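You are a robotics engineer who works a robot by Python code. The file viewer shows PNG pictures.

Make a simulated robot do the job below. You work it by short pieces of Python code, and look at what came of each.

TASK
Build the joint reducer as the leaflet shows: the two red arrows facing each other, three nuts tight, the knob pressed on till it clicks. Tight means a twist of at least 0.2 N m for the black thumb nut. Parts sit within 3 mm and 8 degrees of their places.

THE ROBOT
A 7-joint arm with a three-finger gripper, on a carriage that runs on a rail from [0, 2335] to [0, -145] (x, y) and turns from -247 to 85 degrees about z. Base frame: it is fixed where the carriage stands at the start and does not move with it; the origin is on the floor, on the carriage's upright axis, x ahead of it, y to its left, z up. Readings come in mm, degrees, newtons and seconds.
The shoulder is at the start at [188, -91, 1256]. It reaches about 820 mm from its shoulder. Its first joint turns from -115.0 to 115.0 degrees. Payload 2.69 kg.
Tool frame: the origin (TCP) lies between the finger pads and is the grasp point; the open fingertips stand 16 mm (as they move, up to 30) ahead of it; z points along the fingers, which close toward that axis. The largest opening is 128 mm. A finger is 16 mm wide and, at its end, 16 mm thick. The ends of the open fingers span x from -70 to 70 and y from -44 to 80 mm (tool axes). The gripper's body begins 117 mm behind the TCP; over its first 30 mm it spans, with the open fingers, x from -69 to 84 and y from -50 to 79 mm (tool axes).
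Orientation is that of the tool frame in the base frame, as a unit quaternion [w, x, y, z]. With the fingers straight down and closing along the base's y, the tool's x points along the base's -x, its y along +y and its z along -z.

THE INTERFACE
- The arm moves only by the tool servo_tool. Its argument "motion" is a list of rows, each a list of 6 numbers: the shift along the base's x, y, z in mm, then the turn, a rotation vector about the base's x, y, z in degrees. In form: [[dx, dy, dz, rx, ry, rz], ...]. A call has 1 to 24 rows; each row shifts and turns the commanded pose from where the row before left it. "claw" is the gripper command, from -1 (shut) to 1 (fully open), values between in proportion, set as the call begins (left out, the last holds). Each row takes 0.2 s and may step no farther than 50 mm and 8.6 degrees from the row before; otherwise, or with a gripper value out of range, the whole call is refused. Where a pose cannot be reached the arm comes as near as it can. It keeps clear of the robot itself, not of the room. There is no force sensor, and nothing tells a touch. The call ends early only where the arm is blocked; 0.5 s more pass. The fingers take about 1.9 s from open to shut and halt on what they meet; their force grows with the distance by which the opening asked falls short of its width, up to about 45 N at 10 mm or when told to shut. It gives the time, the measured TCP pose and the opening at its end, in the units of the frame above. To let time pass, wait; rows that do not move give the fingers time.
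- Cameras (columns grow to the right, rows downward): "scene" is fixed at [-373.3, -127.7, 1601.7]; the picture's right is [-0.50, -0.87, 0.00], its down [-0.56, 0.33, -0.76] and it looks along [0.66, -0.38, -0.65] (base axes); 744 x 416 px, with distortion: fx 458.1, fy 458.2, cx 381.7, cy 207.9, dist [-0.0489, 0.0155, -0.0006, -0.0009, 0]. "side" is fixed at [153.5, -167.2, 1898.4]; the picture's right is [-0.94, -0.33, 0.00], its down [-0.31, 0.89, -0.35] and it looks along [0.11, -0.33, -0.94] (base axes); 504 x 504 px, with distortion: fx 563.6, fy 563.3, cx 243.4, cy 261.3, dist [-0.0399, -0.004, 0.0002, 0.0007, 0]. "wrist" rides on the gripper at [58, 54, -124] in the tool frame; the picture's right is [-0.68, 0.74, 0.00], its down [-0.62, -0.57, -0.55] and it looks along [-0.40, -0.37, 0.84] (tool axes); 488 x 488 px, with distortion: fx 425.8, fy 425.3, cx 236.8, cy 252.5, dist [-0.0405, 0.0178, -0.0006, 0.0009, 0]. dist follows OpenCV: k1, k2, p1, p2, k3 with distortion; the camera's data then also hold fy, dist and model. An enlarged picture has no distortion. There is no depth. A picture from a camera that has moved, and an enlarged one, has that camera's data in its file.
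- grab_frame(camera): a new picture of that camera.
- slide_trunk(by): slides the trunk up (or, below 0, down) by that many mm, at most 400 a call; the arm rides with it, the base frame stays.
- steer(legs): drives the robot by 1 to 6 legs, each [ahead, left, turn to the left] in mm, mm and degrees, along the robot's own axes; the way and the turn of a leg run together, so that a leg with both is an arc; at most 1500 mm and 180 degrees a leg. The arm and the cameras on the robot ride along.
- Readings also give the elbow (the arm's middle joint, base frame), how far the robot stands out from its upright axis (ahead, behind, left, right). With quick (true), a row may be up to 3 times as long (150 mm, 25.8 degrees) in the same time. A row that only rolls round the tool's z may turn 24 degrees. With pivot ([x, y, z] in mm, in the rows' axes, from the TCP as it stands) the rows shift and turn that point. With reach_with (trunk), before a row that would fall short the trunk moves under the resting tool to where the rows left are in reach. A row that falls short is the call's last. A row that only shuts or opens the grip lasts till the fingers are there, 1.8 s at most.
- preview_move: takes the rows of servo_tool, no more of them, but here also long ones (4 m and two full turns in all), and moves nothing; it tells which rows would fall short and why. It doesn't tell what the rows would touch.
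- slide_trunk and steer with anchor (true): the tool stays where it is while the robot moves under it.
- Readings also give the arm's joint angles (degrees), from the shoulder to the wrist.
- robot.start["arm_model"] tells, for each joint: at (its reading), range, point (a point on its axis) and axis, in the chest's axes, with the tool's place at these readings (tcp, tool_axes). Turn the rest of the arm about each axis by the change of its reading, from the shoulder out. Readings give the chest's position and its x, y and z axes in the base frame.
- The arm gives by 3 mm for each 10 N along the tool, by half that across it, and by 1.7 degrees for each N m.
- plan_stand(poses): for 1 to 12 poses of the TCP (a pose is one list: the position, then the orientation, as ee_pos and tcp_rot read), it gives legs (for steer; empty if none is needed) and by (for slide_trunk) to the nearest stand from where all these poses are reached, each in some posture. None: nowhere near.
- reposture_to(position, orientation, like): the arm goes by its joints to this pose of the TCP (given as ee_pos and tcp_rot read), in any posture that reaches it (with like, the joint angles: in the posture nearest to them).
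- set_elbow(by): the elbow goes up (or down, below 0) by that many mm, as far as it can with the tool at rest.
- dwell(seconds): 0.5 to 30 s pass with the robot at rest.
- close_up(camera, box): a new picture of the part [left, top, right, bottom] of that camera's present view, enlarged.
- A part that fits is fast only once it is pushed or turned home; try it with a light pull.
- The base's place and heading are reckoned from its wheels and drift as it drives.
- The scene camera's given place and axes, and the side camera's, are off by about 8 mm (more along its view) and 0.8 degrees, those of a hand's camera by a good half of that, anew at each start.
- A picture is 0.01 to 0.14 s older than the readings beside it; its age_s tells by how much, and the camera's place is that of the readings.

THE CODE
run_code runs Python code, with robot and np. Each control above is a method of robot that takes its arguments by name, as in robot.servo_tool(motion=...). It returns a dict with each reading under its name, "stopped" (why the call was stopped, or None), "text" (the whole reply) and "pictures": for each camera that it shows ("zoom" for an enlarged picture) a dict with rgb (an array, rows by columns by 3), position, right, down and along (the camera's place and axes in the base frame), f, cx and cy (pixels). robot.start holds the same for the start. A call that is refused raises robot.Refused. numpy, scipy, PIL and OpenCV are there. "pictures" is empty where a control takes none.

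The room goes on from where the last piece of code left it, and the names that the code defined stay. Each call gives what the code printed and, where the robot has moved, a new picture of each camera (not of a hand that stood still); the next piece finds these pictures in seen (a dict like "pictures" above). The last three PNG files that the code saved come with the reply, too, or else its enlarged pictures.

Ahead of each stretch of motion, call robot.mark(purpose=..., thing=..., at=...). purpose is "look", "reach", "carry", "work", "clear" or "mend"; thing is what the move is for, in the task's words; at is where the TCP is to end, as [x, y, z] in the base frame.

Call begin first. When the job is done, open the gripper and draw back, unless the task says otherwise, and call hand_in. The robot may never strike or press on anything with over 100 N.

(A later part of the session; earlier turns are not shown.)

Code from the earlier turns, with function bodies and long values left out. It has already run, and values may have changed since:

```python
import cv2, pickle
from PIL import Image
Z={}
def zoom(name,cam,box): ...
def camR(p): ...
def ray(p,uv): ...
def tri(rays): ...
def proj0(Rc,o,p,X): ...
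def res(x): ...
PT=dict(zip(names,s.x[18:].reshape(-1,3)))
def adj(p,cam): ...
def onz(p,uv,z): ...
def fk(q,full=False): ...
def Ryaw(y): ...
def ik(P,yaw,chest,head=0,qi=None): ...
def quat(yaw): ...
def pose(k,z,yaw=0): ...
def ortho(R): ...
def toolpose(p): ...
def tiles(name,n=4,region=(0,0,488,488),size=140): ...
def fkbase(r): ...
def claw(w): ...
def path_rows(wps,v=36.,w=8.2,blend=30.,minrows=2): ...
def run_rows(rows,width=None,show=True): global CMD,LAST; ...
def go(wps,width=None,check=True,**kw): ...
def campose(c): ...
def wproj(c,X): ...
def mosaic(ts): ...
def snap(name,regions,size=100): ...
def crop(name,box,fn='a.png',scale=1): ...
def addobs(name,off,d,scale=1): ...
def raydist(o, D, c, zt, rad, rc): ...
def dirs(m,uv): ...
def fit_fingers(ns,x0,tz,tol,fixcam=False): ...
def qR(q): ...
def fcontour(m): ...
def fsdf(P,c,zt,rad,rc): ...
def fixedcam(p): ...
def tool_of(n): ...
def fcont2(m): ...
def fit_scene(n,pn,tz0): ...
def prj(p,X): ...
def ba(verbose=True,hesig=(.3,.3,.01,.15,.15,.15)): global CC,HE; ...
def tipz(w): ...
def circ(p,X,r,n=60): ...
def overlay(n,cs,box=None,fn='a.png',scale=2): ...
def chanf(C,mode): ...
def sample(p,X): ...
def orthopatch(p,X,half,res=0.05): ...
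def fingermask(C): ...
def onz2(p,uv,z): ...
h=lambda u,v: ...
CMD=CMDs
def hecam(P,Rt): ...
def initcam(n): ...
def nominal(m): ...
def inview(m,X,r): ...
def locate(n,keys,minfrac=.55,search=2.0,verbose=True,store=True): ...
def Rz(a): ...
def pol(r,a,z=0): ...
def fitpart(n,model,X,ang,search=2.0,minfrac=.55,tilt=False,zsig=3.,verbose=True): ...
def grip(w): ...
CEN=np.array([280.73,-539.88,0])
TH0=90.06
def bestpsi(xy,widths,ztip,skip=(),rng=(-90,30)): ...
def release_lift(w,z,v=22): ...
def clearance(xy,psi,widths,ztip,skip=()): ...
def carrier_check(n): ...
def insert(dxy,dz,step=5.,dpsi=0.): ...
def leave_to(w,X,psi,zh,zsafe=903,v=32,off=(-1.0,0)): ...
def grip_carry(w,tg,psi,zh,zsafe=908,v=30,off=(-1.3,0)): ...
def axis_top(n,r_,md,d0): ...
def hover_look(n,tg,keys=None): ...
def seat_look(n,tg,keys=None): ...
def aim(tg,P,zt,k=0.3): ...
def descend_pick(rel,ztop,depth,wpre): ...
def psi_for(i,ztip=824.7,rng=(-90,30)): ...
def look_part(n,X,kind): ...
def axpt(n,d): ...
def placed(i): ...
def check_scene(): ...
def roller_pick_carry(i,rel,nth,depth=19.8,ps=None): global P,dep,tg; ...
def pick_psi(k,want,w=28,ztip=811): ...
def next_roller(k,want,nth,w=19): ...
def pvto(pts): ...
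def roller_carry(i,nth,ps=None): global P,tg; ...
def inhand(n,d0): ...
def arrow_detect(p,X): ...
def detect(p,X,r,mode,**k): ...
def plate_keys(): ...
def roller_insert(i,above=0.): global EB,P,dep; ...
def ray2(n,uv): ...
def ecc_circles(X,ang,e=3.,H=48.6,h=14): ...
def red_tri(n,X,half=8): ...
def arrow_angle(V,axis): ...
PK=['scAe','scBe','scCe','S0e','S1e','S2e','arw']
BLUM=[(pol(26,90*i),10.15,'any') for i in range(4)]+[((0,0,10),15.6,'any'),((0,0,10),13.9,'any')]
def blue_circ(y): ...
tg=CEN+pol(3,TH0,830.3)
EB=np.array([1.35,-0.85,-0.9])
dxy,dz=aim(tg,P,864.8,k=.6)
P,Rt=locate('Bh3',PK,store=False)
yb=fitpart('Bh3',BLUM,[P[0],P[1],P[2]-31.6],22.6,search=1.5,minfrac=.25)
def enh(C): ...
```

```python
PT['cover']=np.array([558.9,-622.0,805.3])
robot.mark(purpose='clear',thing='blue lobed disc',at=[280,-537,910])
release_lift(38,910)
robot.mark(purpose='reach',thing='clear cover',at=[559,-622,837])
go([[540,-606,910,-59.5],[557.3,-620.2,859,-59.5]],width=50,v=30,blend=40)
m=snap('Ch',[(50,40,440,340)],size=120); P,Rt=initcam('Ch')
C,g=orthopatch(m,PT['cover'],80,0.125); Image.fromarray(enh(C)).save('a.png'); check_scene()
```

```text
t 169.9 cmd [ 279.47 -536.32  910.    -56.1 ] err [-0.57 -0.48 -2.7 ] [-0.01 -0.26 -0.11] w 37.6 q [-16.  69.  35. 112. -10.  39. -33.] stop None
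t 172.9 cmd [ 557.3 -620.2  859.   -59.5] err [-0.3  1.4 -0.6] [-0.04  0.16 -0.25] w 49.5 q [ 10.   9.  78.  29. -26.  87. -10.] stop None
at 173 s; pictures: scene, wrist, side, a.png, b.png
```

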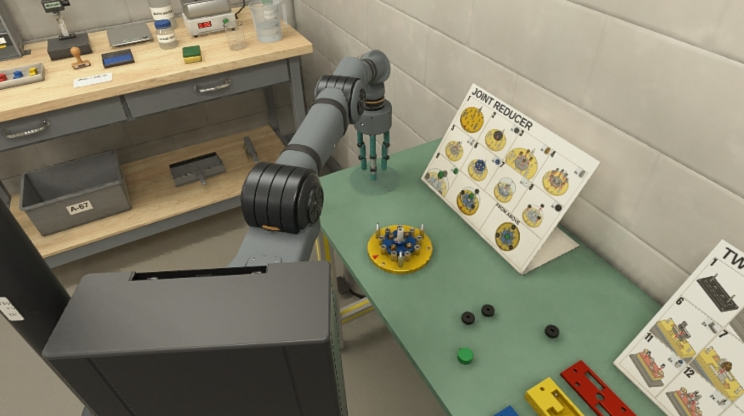

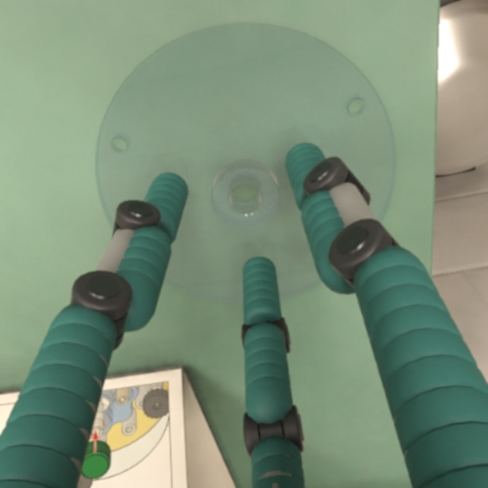

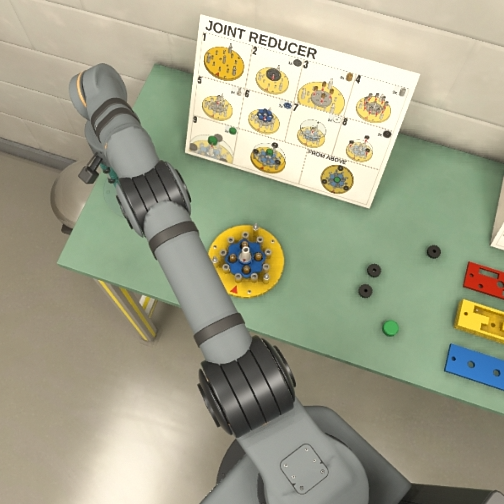

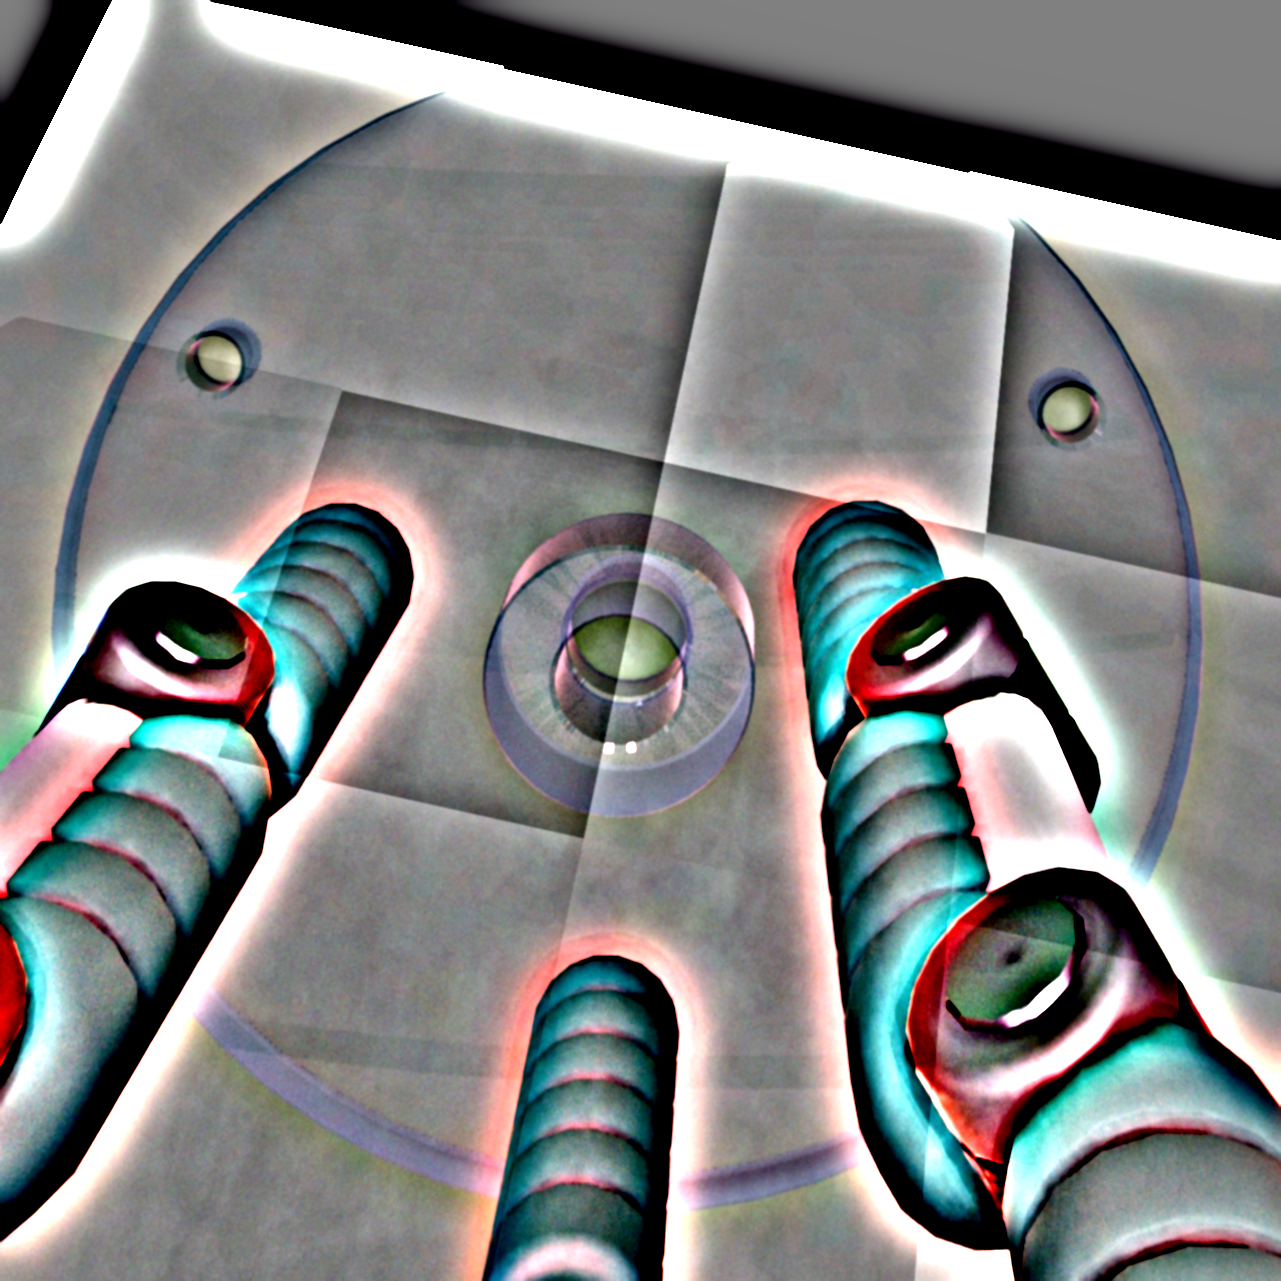

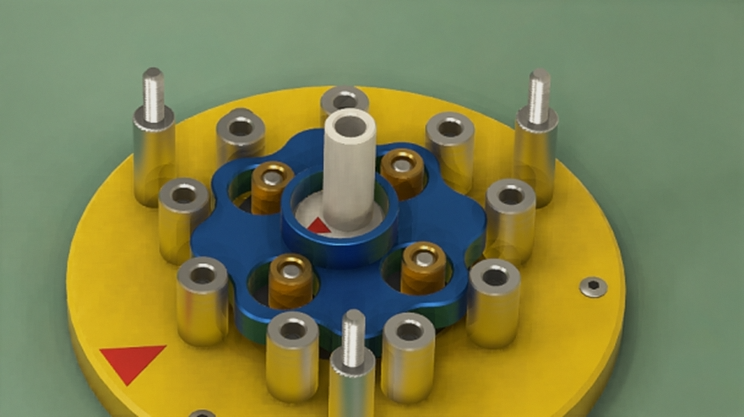

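```python
cc=PT['cover']+np.array([(626.8-640)*.125,-(637-640)*.125,0]); rel=cc-P; print(P,rel)
dz=rel[2]+32.2; rows=[[rel[0]*.5,rel[1]*.5,-2.5,0,0,0],[rel[0]*.3,rel[1]*.3,-4.5,0,0,0]]+[[0,0,(dz+10.5)/2,0,0,0]]*2+[[0,0,-2.5,0,0,0],[0,0,-1,0,0,0]]
rows=[[float(a) for a in r_] for r_ in rows]; print(robot.preview_move(motion=rows)['text']); run_rows(rows)
m=snap('Cg',[(50,40,440,340)],size=120); P,Rt=initcam('Cg'); print(P)
C,g=orthopatch(m,P-[0,0,32],80,0.125); Image.fromarray(enh(C)).save('a.png')
```

```text
[ 557.13 -619.58  858.07] [  0.12  -2.04 -52.77]
every row is in reach
t 174.6 cmd [ 557.4  -621.84  838.43  -59.5 ] err [ 1.2  -0.36 -1.23] [-0.16 -0.04 -0.25] w 49.5 q [ 12.   7.  82.  26. -25.  86.  -9.] stop None
[ 558.17 -622.71  837.21]
at 175 s; pictures: scene, wrist, side, a.png
```

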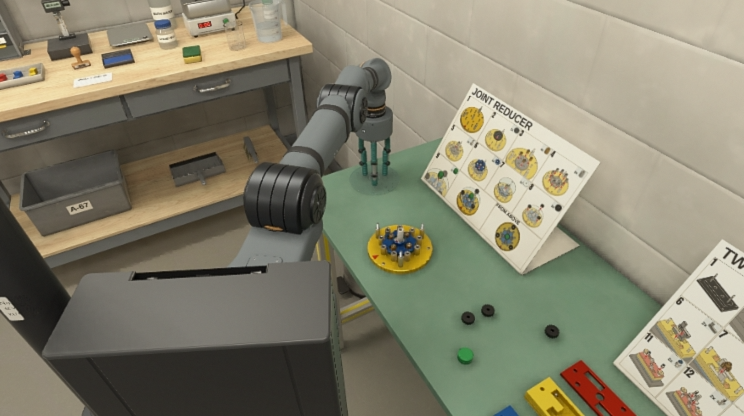

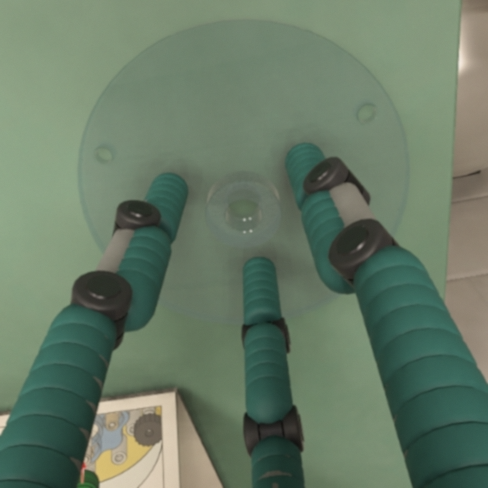

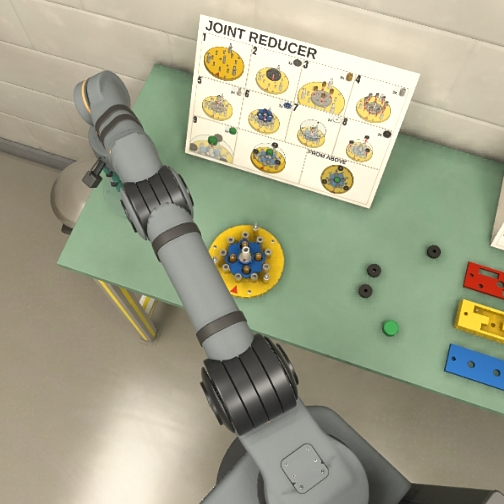

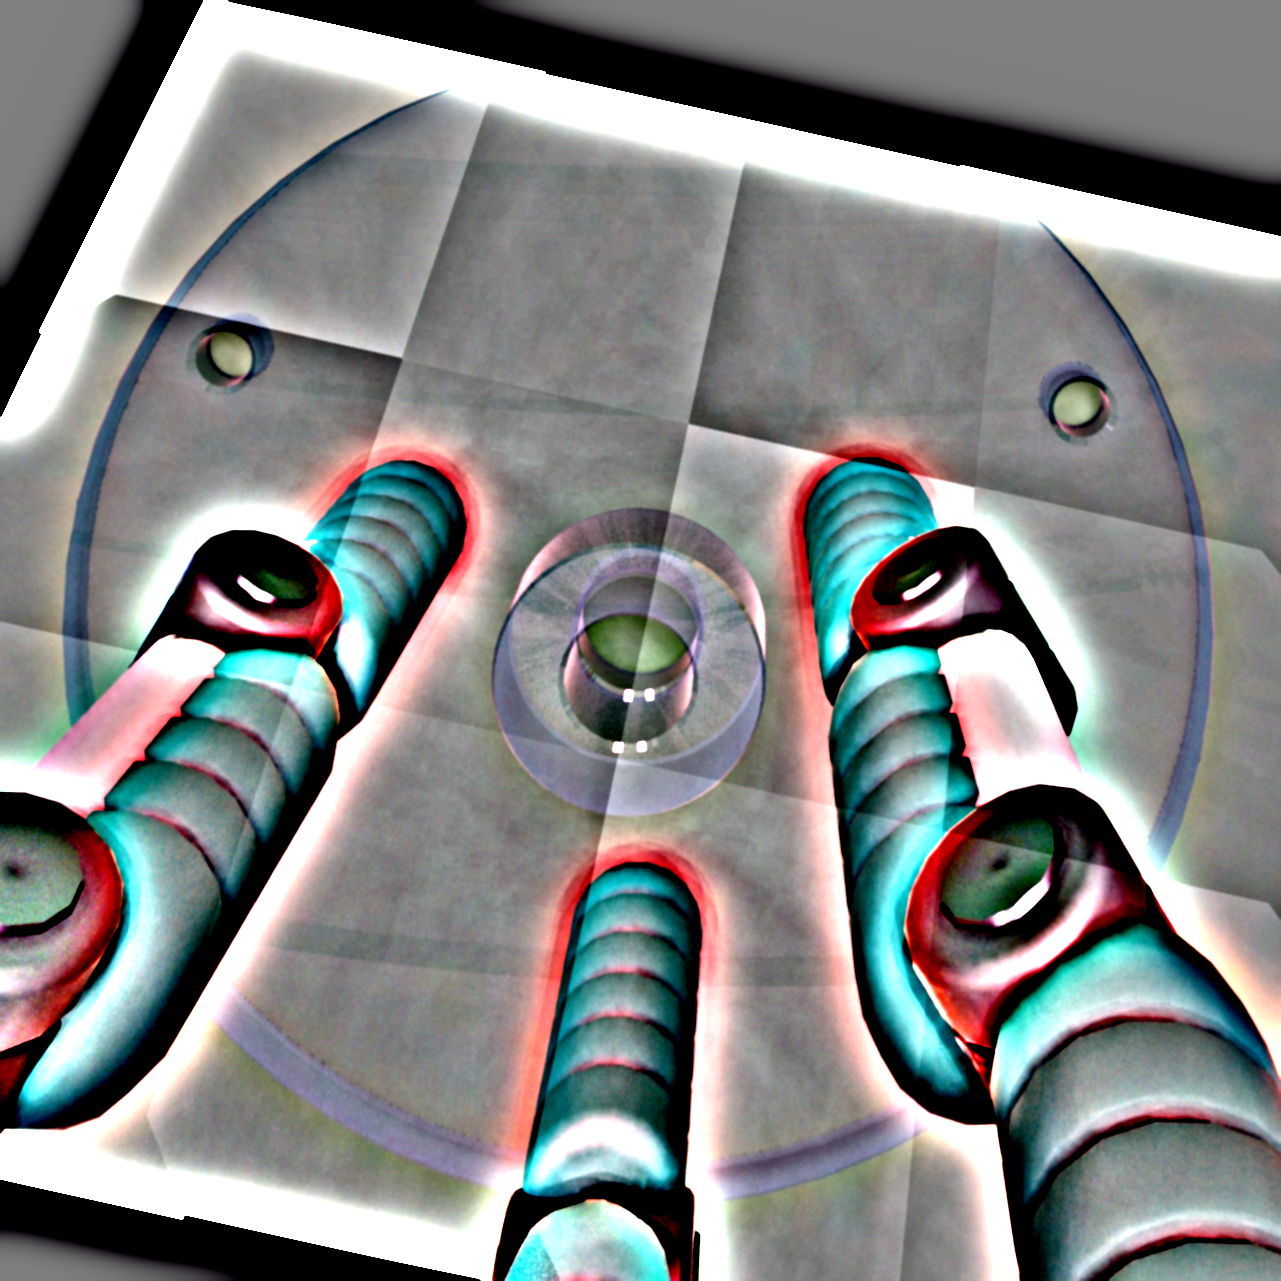

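```python
robot.mark(purpose='carry',thing='clear cover onto the shaft and the three studs',at=[280.7,-539.9,880])
grip(23)
tg=np.r_[CEN[:2],868.]; EB=np.array([1.35,-0.6,-0.9])
go([[CMD[0]-2,CMD[1]+2,862,CMD[3]],[480,-585,932,-58.5],[tg[0]-EB[0],tg[1]-EB[1],932,-56.1],[tg[0]-EB[0],tg[1]-EB[1],912,-56.1]],v=28,blend=[12,50,12])
m=snap('Ch2',[(30,0,460,340)],size=110); P,Rt=locate('Ch2',PK,store=False); print(tg-P)
C,g=orthopatch(m,axpt('Ch2',32),80,0.125); Image.fromarray(C.astype(np.uint8)).save('a.png'); Image.fromarray(enh(C)).save('b.png')
```

```text
t 175.5 cmd [ 557.4  -621.84  838.43  -59.5 ] err [ 1.2  -0.06 -1.23] [ 0.    0.   -0.25] w 31.7 q [ 12.   7.  82.  26. -25.  86.  -9.] stop None
t 178.8 cmd [ 279.38 -539.28  912.    -56.1 ] err [ 0.62 -1.12 -1.5 ] [ 0.11  0.2  -0.11] w 31.7 q [-15.  68.  34. 111. -11.  41. -32.] stop None
Ch2 feat {'scAe': 0.4, 'scCe': 0.1, 'S0e': 0.4, 'S2e': 0.6, 'arw': 0.8} 
  tool [ 280.64 -540.24  910.62] -cmd [ 1.26 -0.96 -1.38] rot [ 0.12  0.14 -0.07] dev from reading [1.32 0.57 0.42 0.03 0.   0.01]
[  0.09   0.36 -42.62]
at 179 s; pictures: scene, wrist, side, a.png, b.png
```

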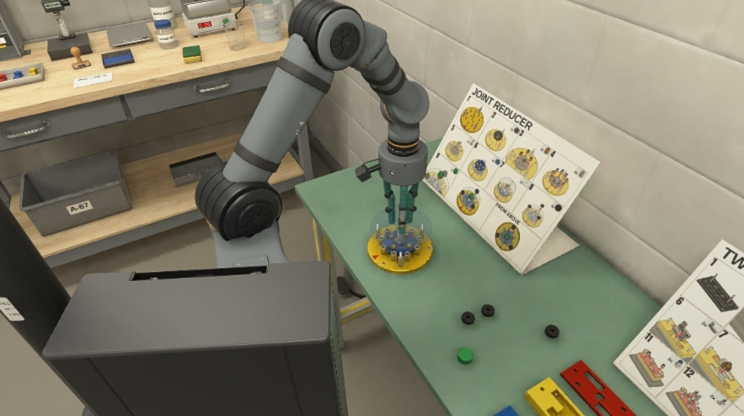

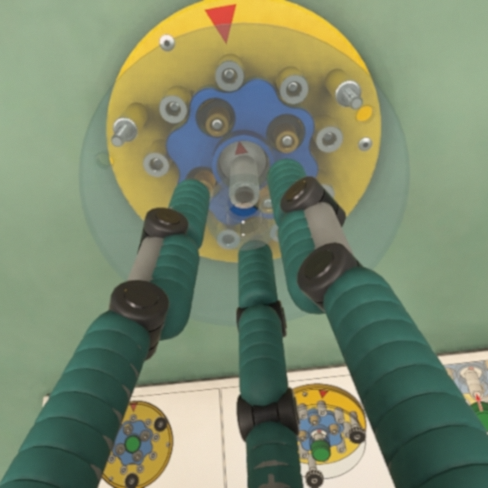

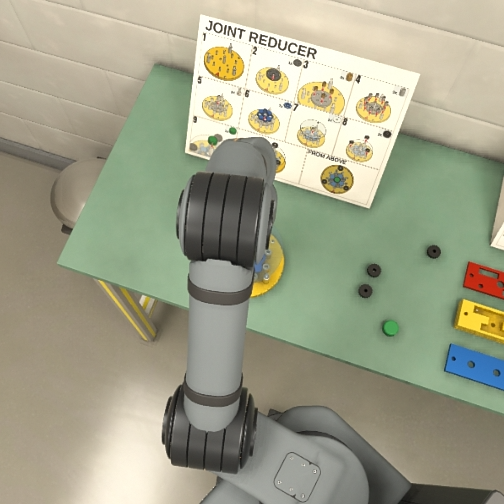

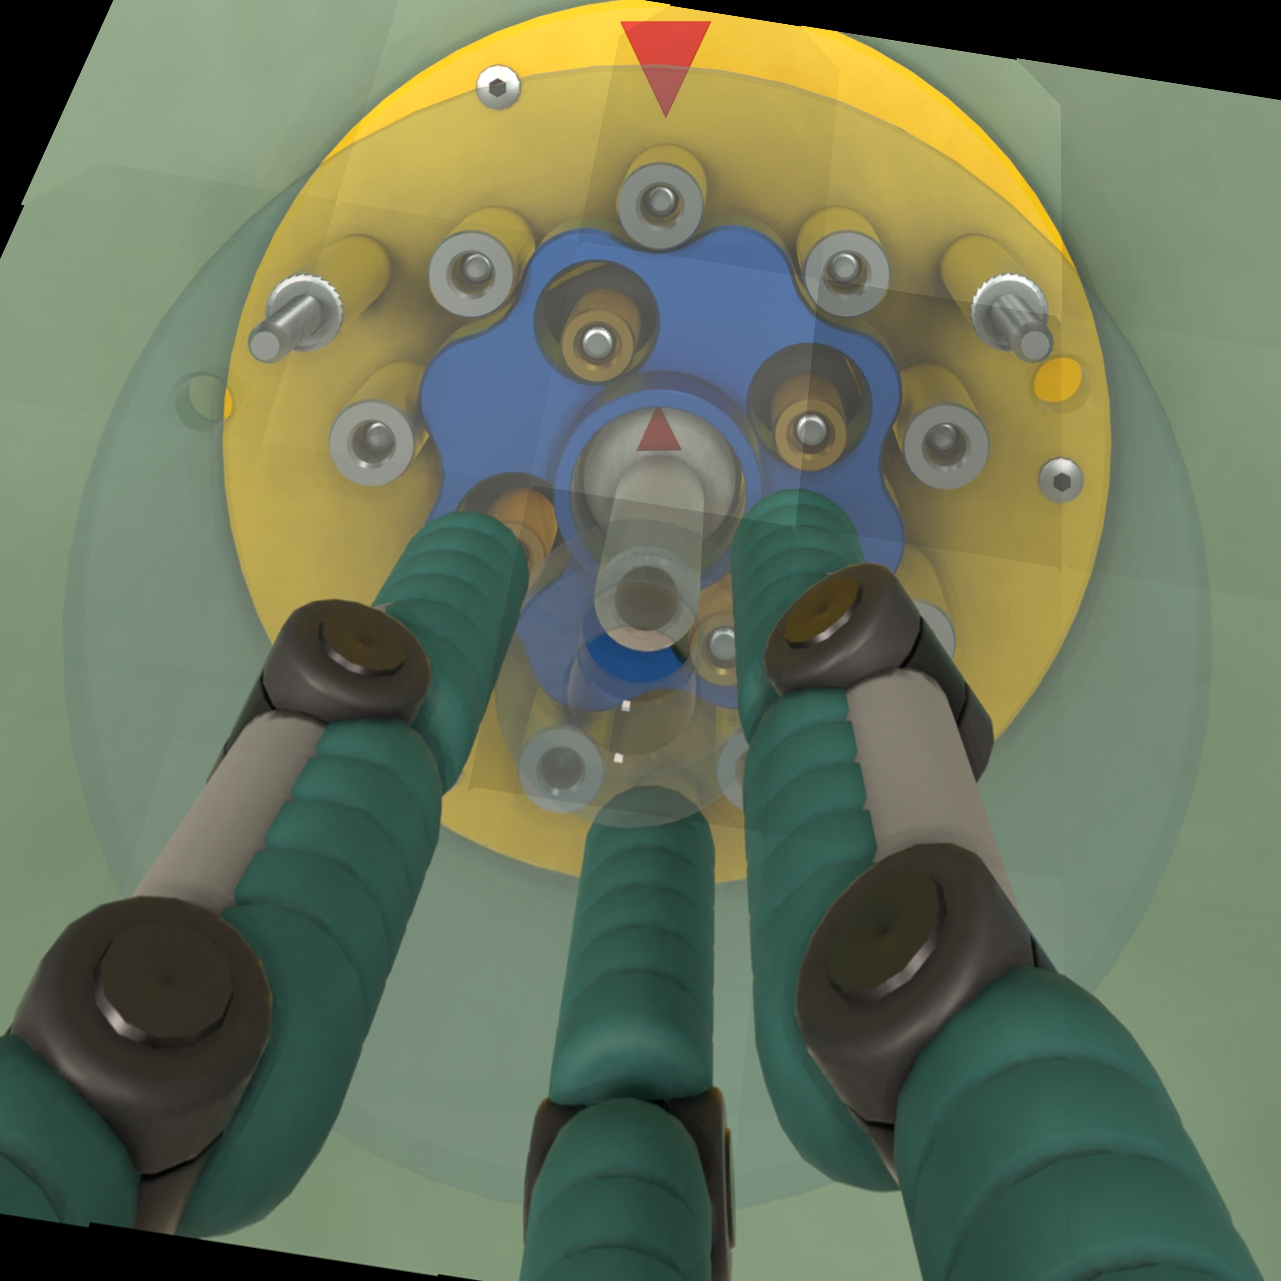

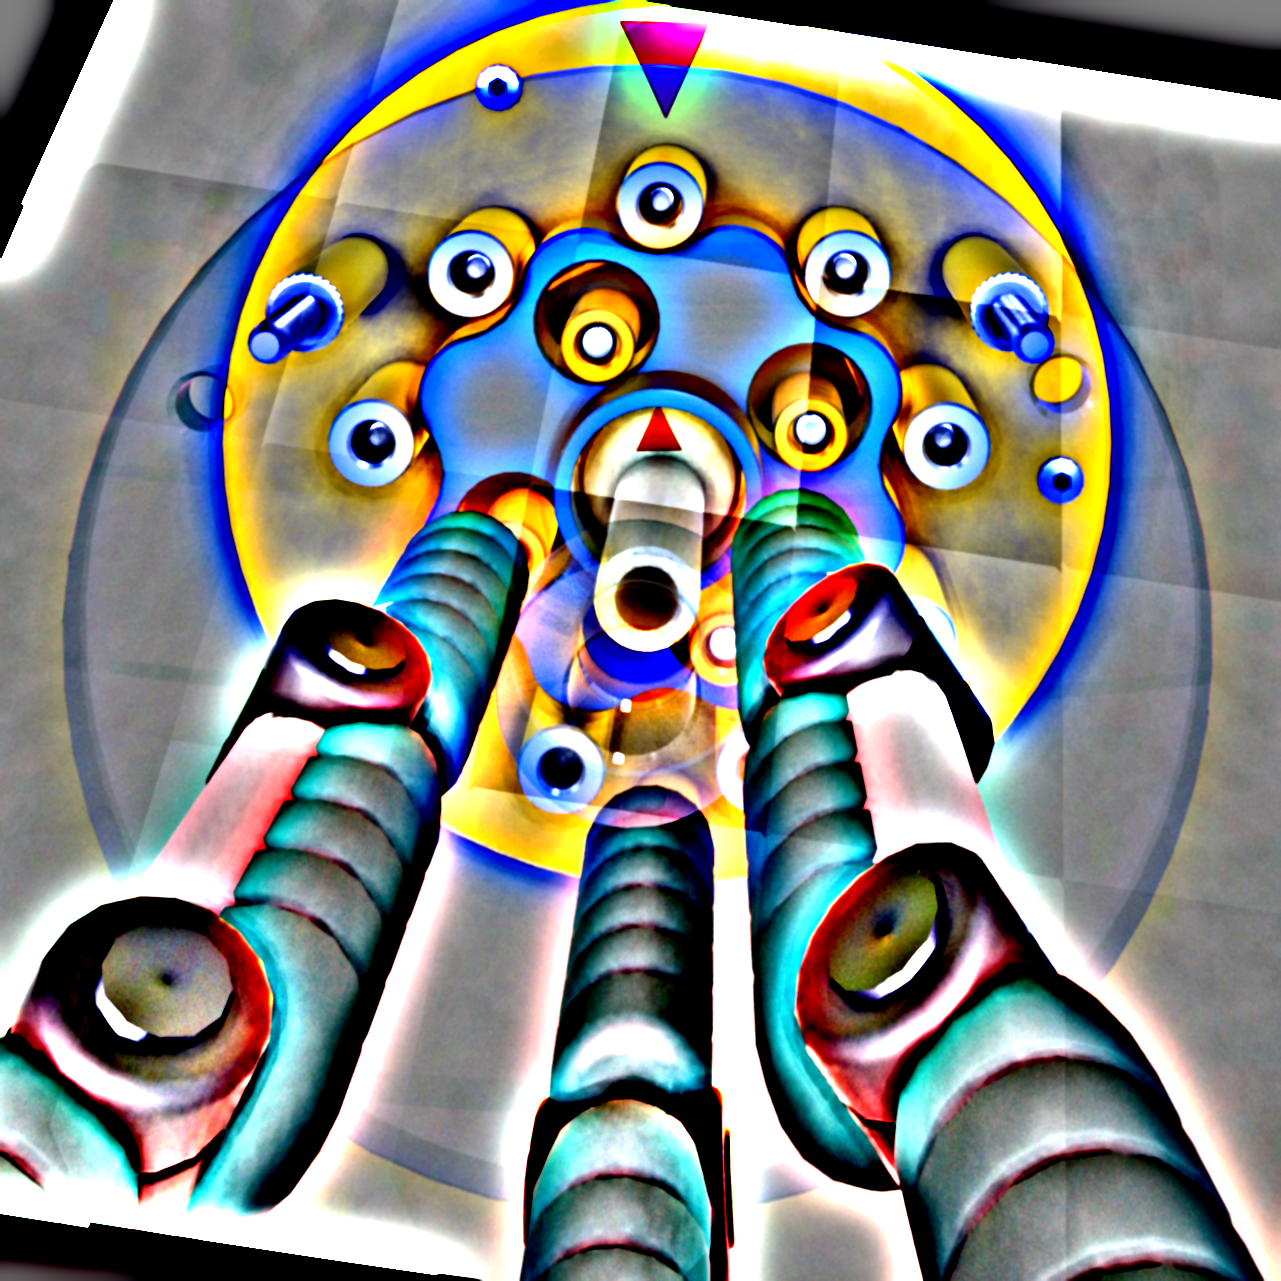

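```python
def hole_patches(n,ang,d=32):
    out=[];c=axpt(n,d)
    for a in (ang+120,ang):
        C,g=orthopatch(Z[n],c+pol(62,a),8,0.025); L=np.log(C+5); L=(L-L.mean((0,1)))*350+128; I=np.clip(L,0,255).astype(np.uint8).copy()
        for r_ in (3.4,4.1):
            for t in np.linspace(0,6.28,40): cv2.circle(I,(int(320+r_*40*np.cos(t)),int(320+r_*40*np.sin(t))),1,(255,0,0),-1)
        out.append(I); dd=detect(Z[n],c+pol(62,a),3.5,'any',search=1.2,rtol=.2,thr=6)
        if dd: v=dd['X']-c; print('hole',np.degrees(np.arctan2(v[1],v[0])),np.hypot(*v[:2]),dd['r'],dd['frac'],dd['X'])
    Image.fromarray(np.hstack(out)).save('a.png')
hole_patches('Ch2',31.4)
```

```text
hole 151.5398820046007 62.10977199156199 3.5037740043442396 0.8125 [ 225.96 -510.58  878.62]
hole 31.122482963445258 61.60488100280219 3.5013944964235 0.9583333333333334 [ 333.31 -508.33  878.62]
at 179 s; pictures: a.png
```

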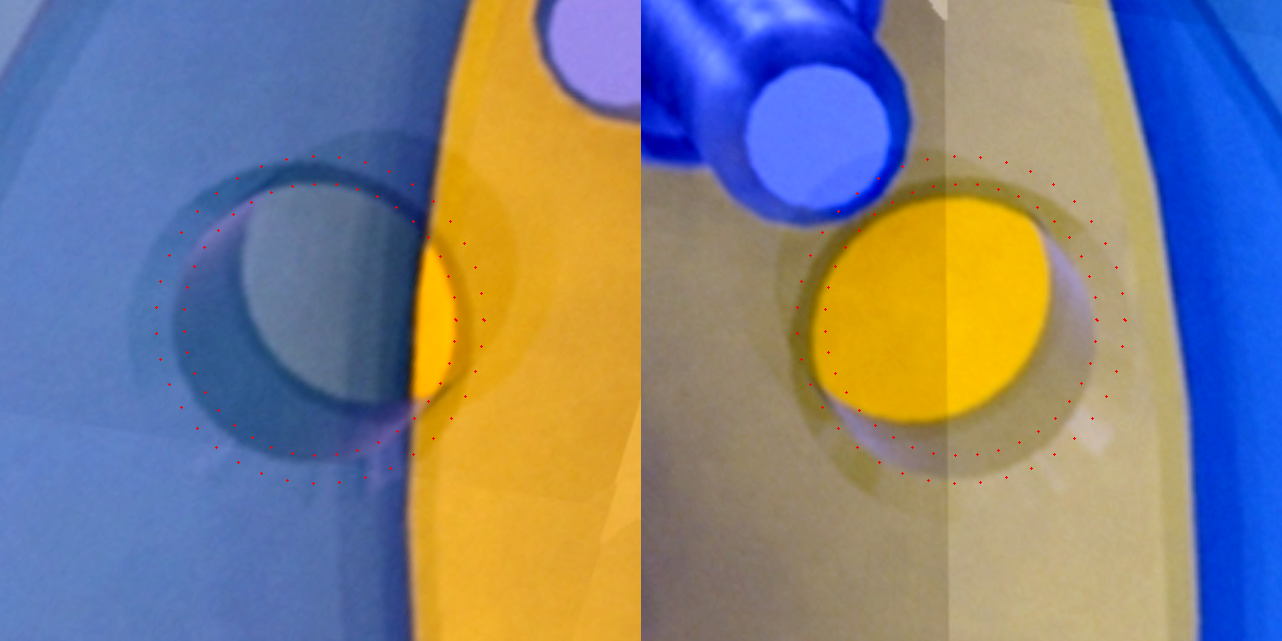

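```python
t2=tg+[.36,.21,0]; dxy,dz=aim(t2,P,897.8,k=.6); print(dxy,dz); insert(dxy,dz,step=3.5,dpsi=-1.15)
m=snap('Ch3',[(30,0,460,340)],size=110); P,Rt=locate('Ch3',PK,store=False); print(t2-P)
hole_patches('Ch3',30.1); print(PT['S2e'],PT['S0e'])
crop('Ch3',(300,200,2300,1500),'b.png',0.6)
```

```text
[0.41 0.43] -13.010684623515317
t 180.2 cmd [ 279.79 -538.85  898.99  -57.25] err [-0.09 -1.15 -1.29] [0.01 0.26 0.02] w 31.7 q [-15.  69.  36. 111. -10.  38. -31.] stop None
Ch3 feat {'scAe': 0.6, 'scCe': 0.2, 'S0e': 0.5, 'S2e': 0.6, 'arw': 0.7} 
  tool [ 281.56 -539.4   897.82] -cmd [ 1.77 -0.55 -1.17] rot [0.06 0.05 0.04] dev from reading [1.4  0.06 0.24 0.02 0.01 0.01]
[ -0.47  -0.27 -29.82]
hole 150.45454609043483 62.09953347431452 3.5055589655989468 0.8125 [ 227.5  -508.74  865.82]
hole 30.080272295762526 61.614872876795935 3.5049124779285 0.8333333333333334 [ 334.85 -508.48  865.82]
[ 227.   -508.94  841.95] [ 334.39 -508.82  841.95]
at 180 s; pictures: scene, wrist, side, a.png, b.png
```

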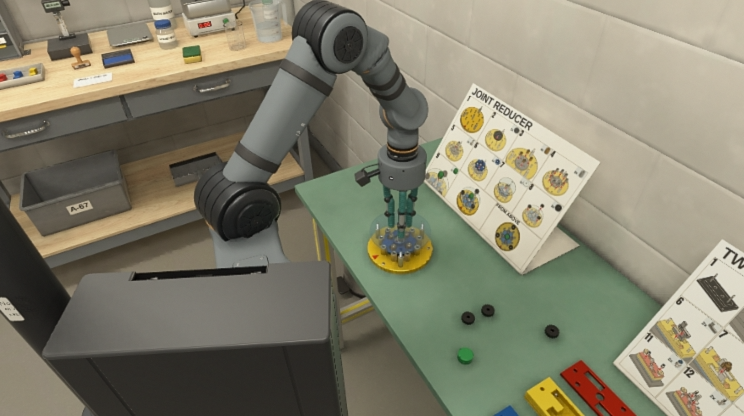

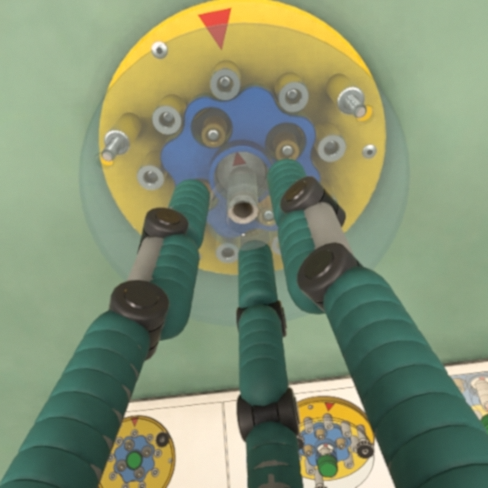

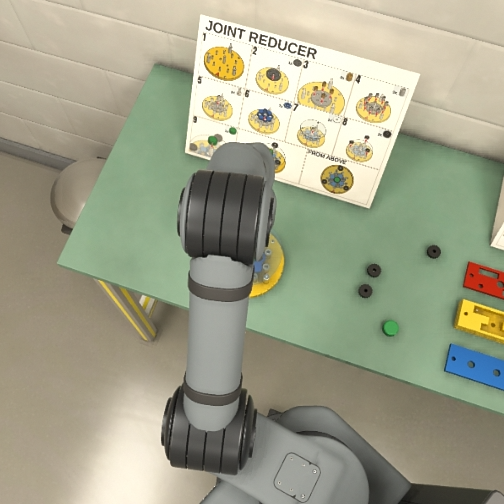

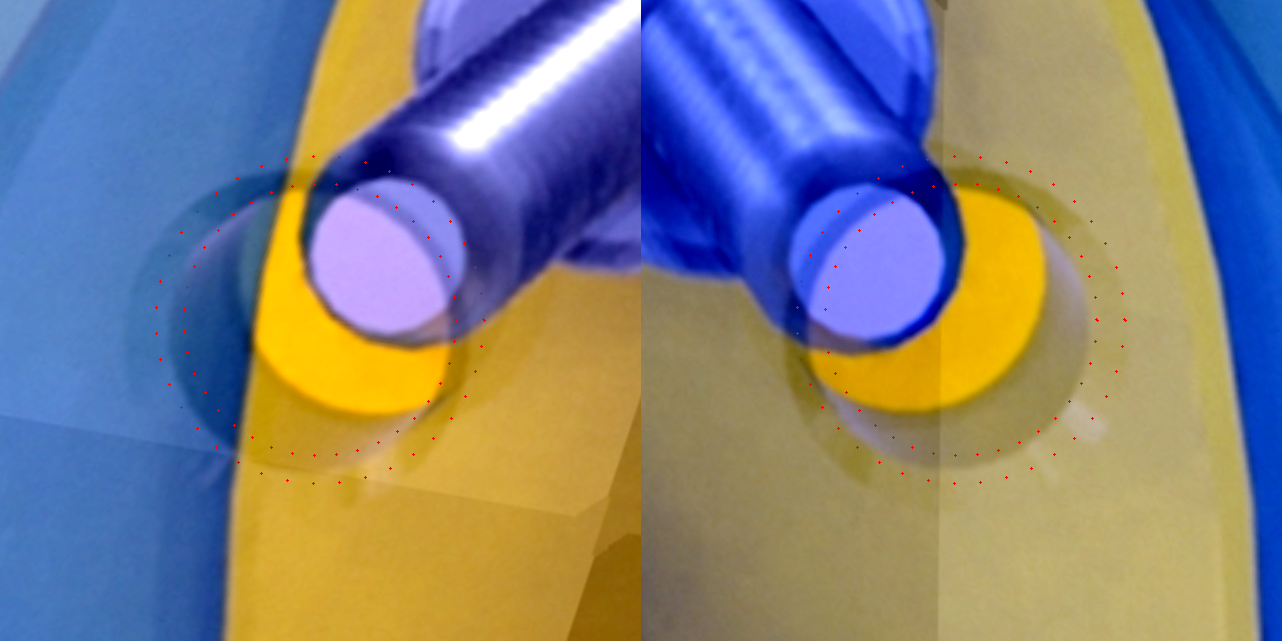

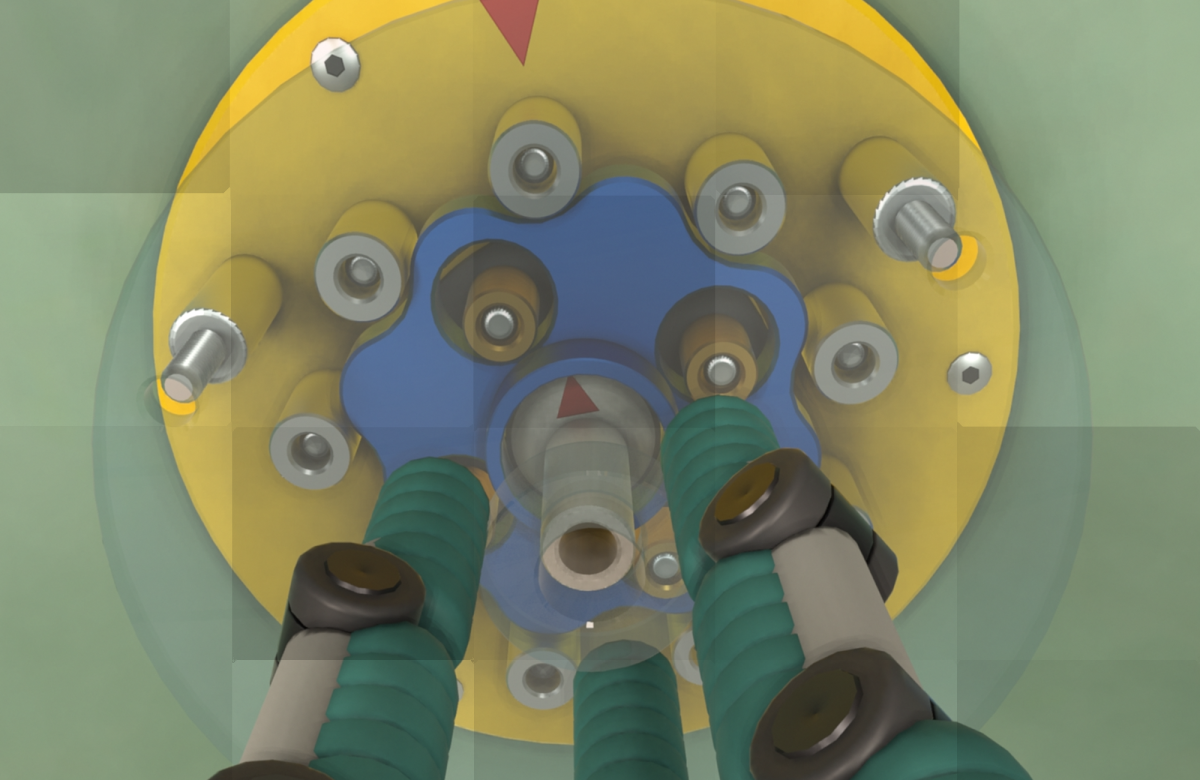

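```python
insert((-.4,-.22),878.7-P[2],step=3.,dpsi=-.05)
m=snap('Ch4',[(30,0,460,340)],size=110); P,Rt=locate('Ch4',PK,store=False); print(t2-P)
hole_patches('Ch4',30.1)
crop('Ch4',(200,200,2400,1500),'b.png',0.6); check_scene.__call__; p=zoom('c_chk','scene',[360,215,446,263]); Image.fromarray(p['rgb']).save('c.png')
```

```text
t 182.1 cmd [ 279.39 -539.07  879.87  -57.3 ] err [-0.49 -1.83 -1.27] [0.05 0.1  0.07] w 31.7 q [-16.  69.  39. 111.  -9.  34. -30.] stop None
Ch4 feat {'scAe': 0.5, 'scCe': 0.1, 'S0e': 0.4, 'S2e': 0.5, 'arw': 0.9} 
  tool [ 280.84 -539.84  879.49] -cmd [ 1.45 -0.77 -0.38] rot [-0.02 -0.01  0.15] dev from reading [ 1.05  0.22  0.71  0.03  0.01 -0.02]
[  0.25   0.17 -11.49]
hole 150.31852405603493 61.93138566222175 3.4056872799872857 0.3958333333333333 [ 227.04 -509.19  847.49]
hole 31.05129953916885 61.48143465895983 3.711092791377707 0.2916666666666667 [ 333.52 -508.14  847.49]
at 182 s; pictures: scene, wrist, side, a.png, b.png, c.png
```

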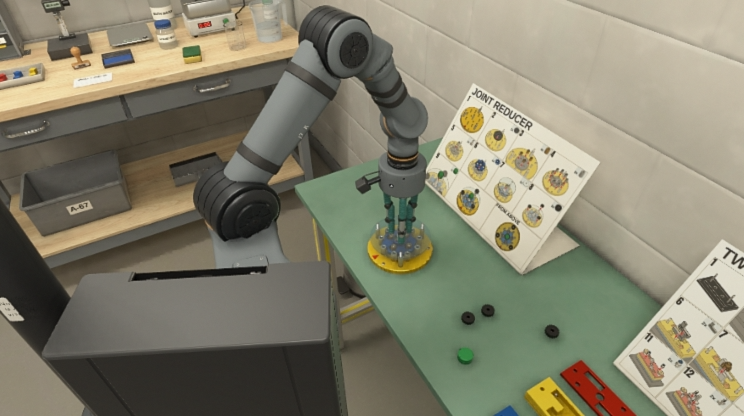

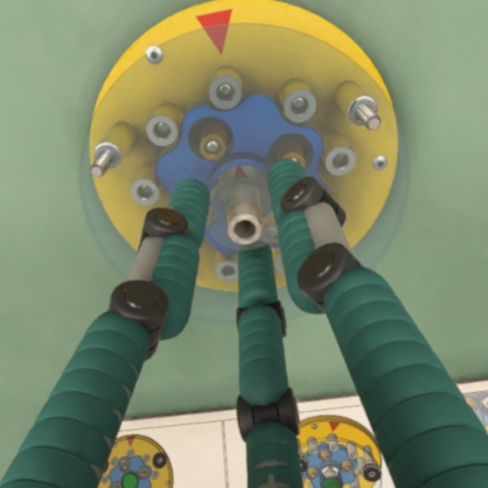

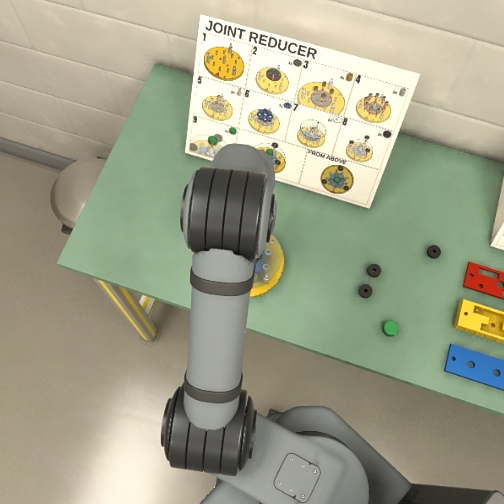

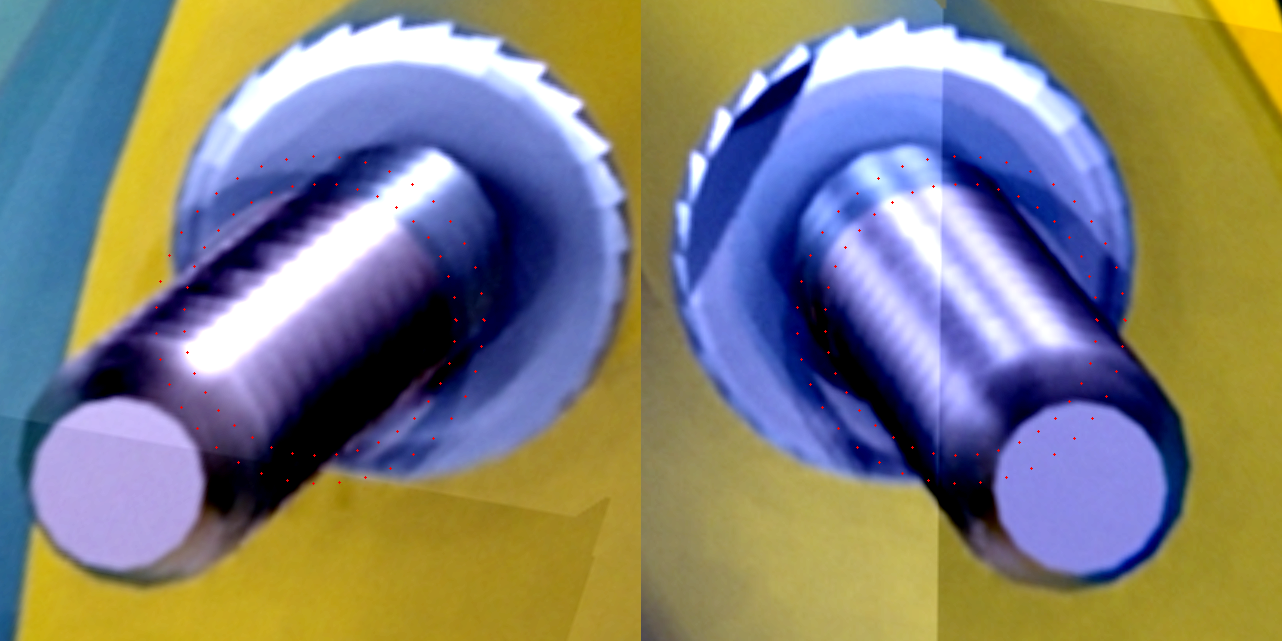

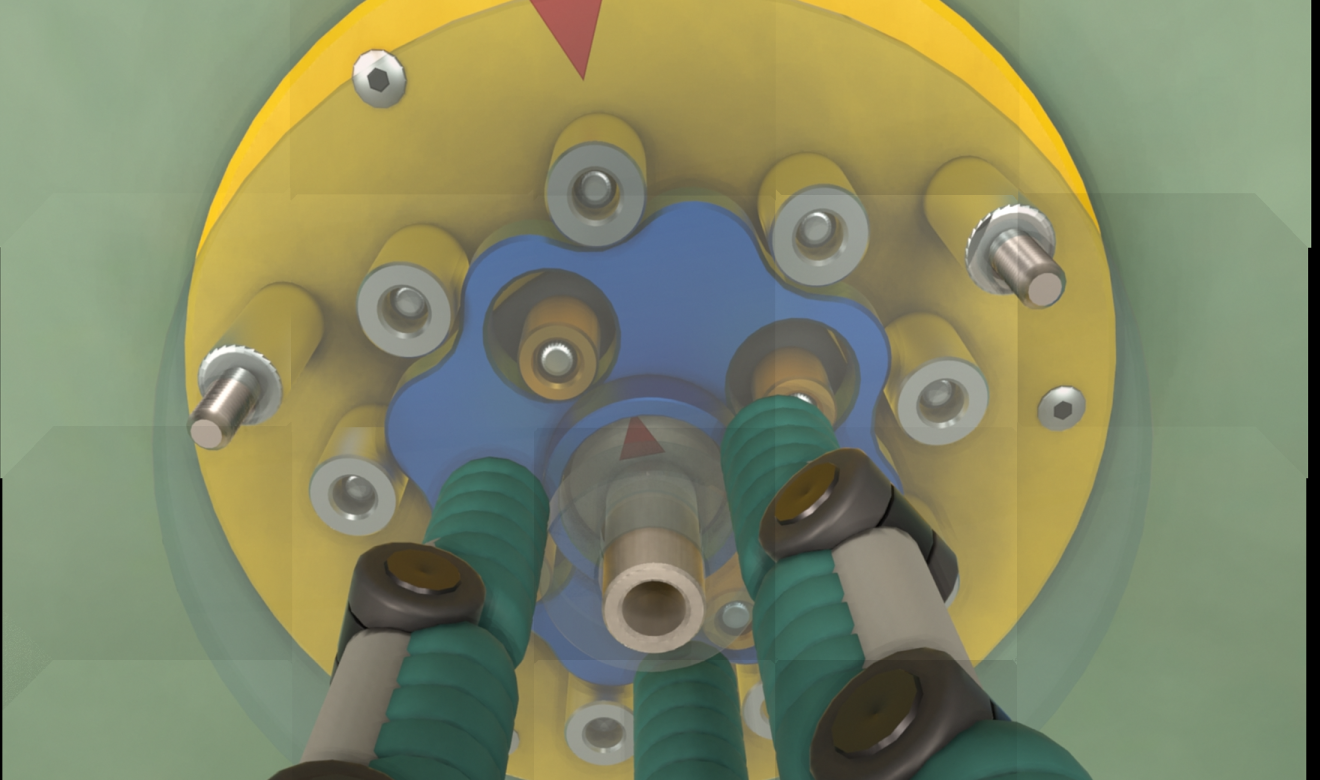

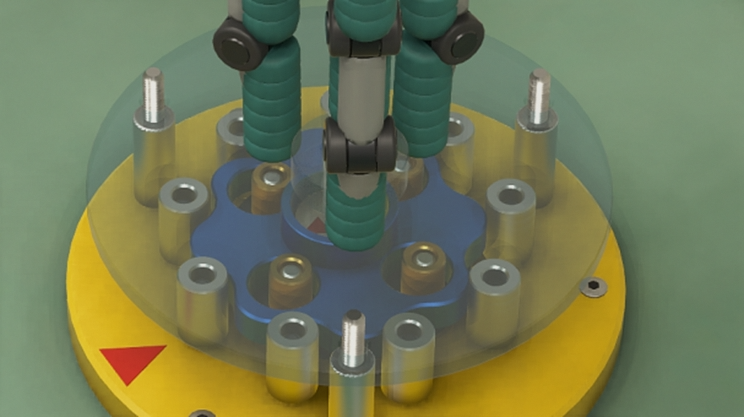

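```python
p=zoom('s_n','side',[345,250,429,334+10]); fixedcam(p); Image.fromarray(p['rgb']).resize((p['rgb'].shape[1]*2,p['rgb'].shape[0]*2),Image.BICUBIC).save('a.png')
p=zoom('c_n','scene',[445,297,569,366]); fixedcam(p); Image.fromarray(p['rgb']).resize((p['rgb'].shape[1]*2,p['rgb'].shape[0]*2),Image.BICUBIC).save('b.png')
p=zoom('s_n2','side',[410,225,470,285]); fixedcam(p); Image.fromarray(p['rgb']).save('c.png')
```

```text
at 182 s; pictures: a.png, b.png, c.png
```

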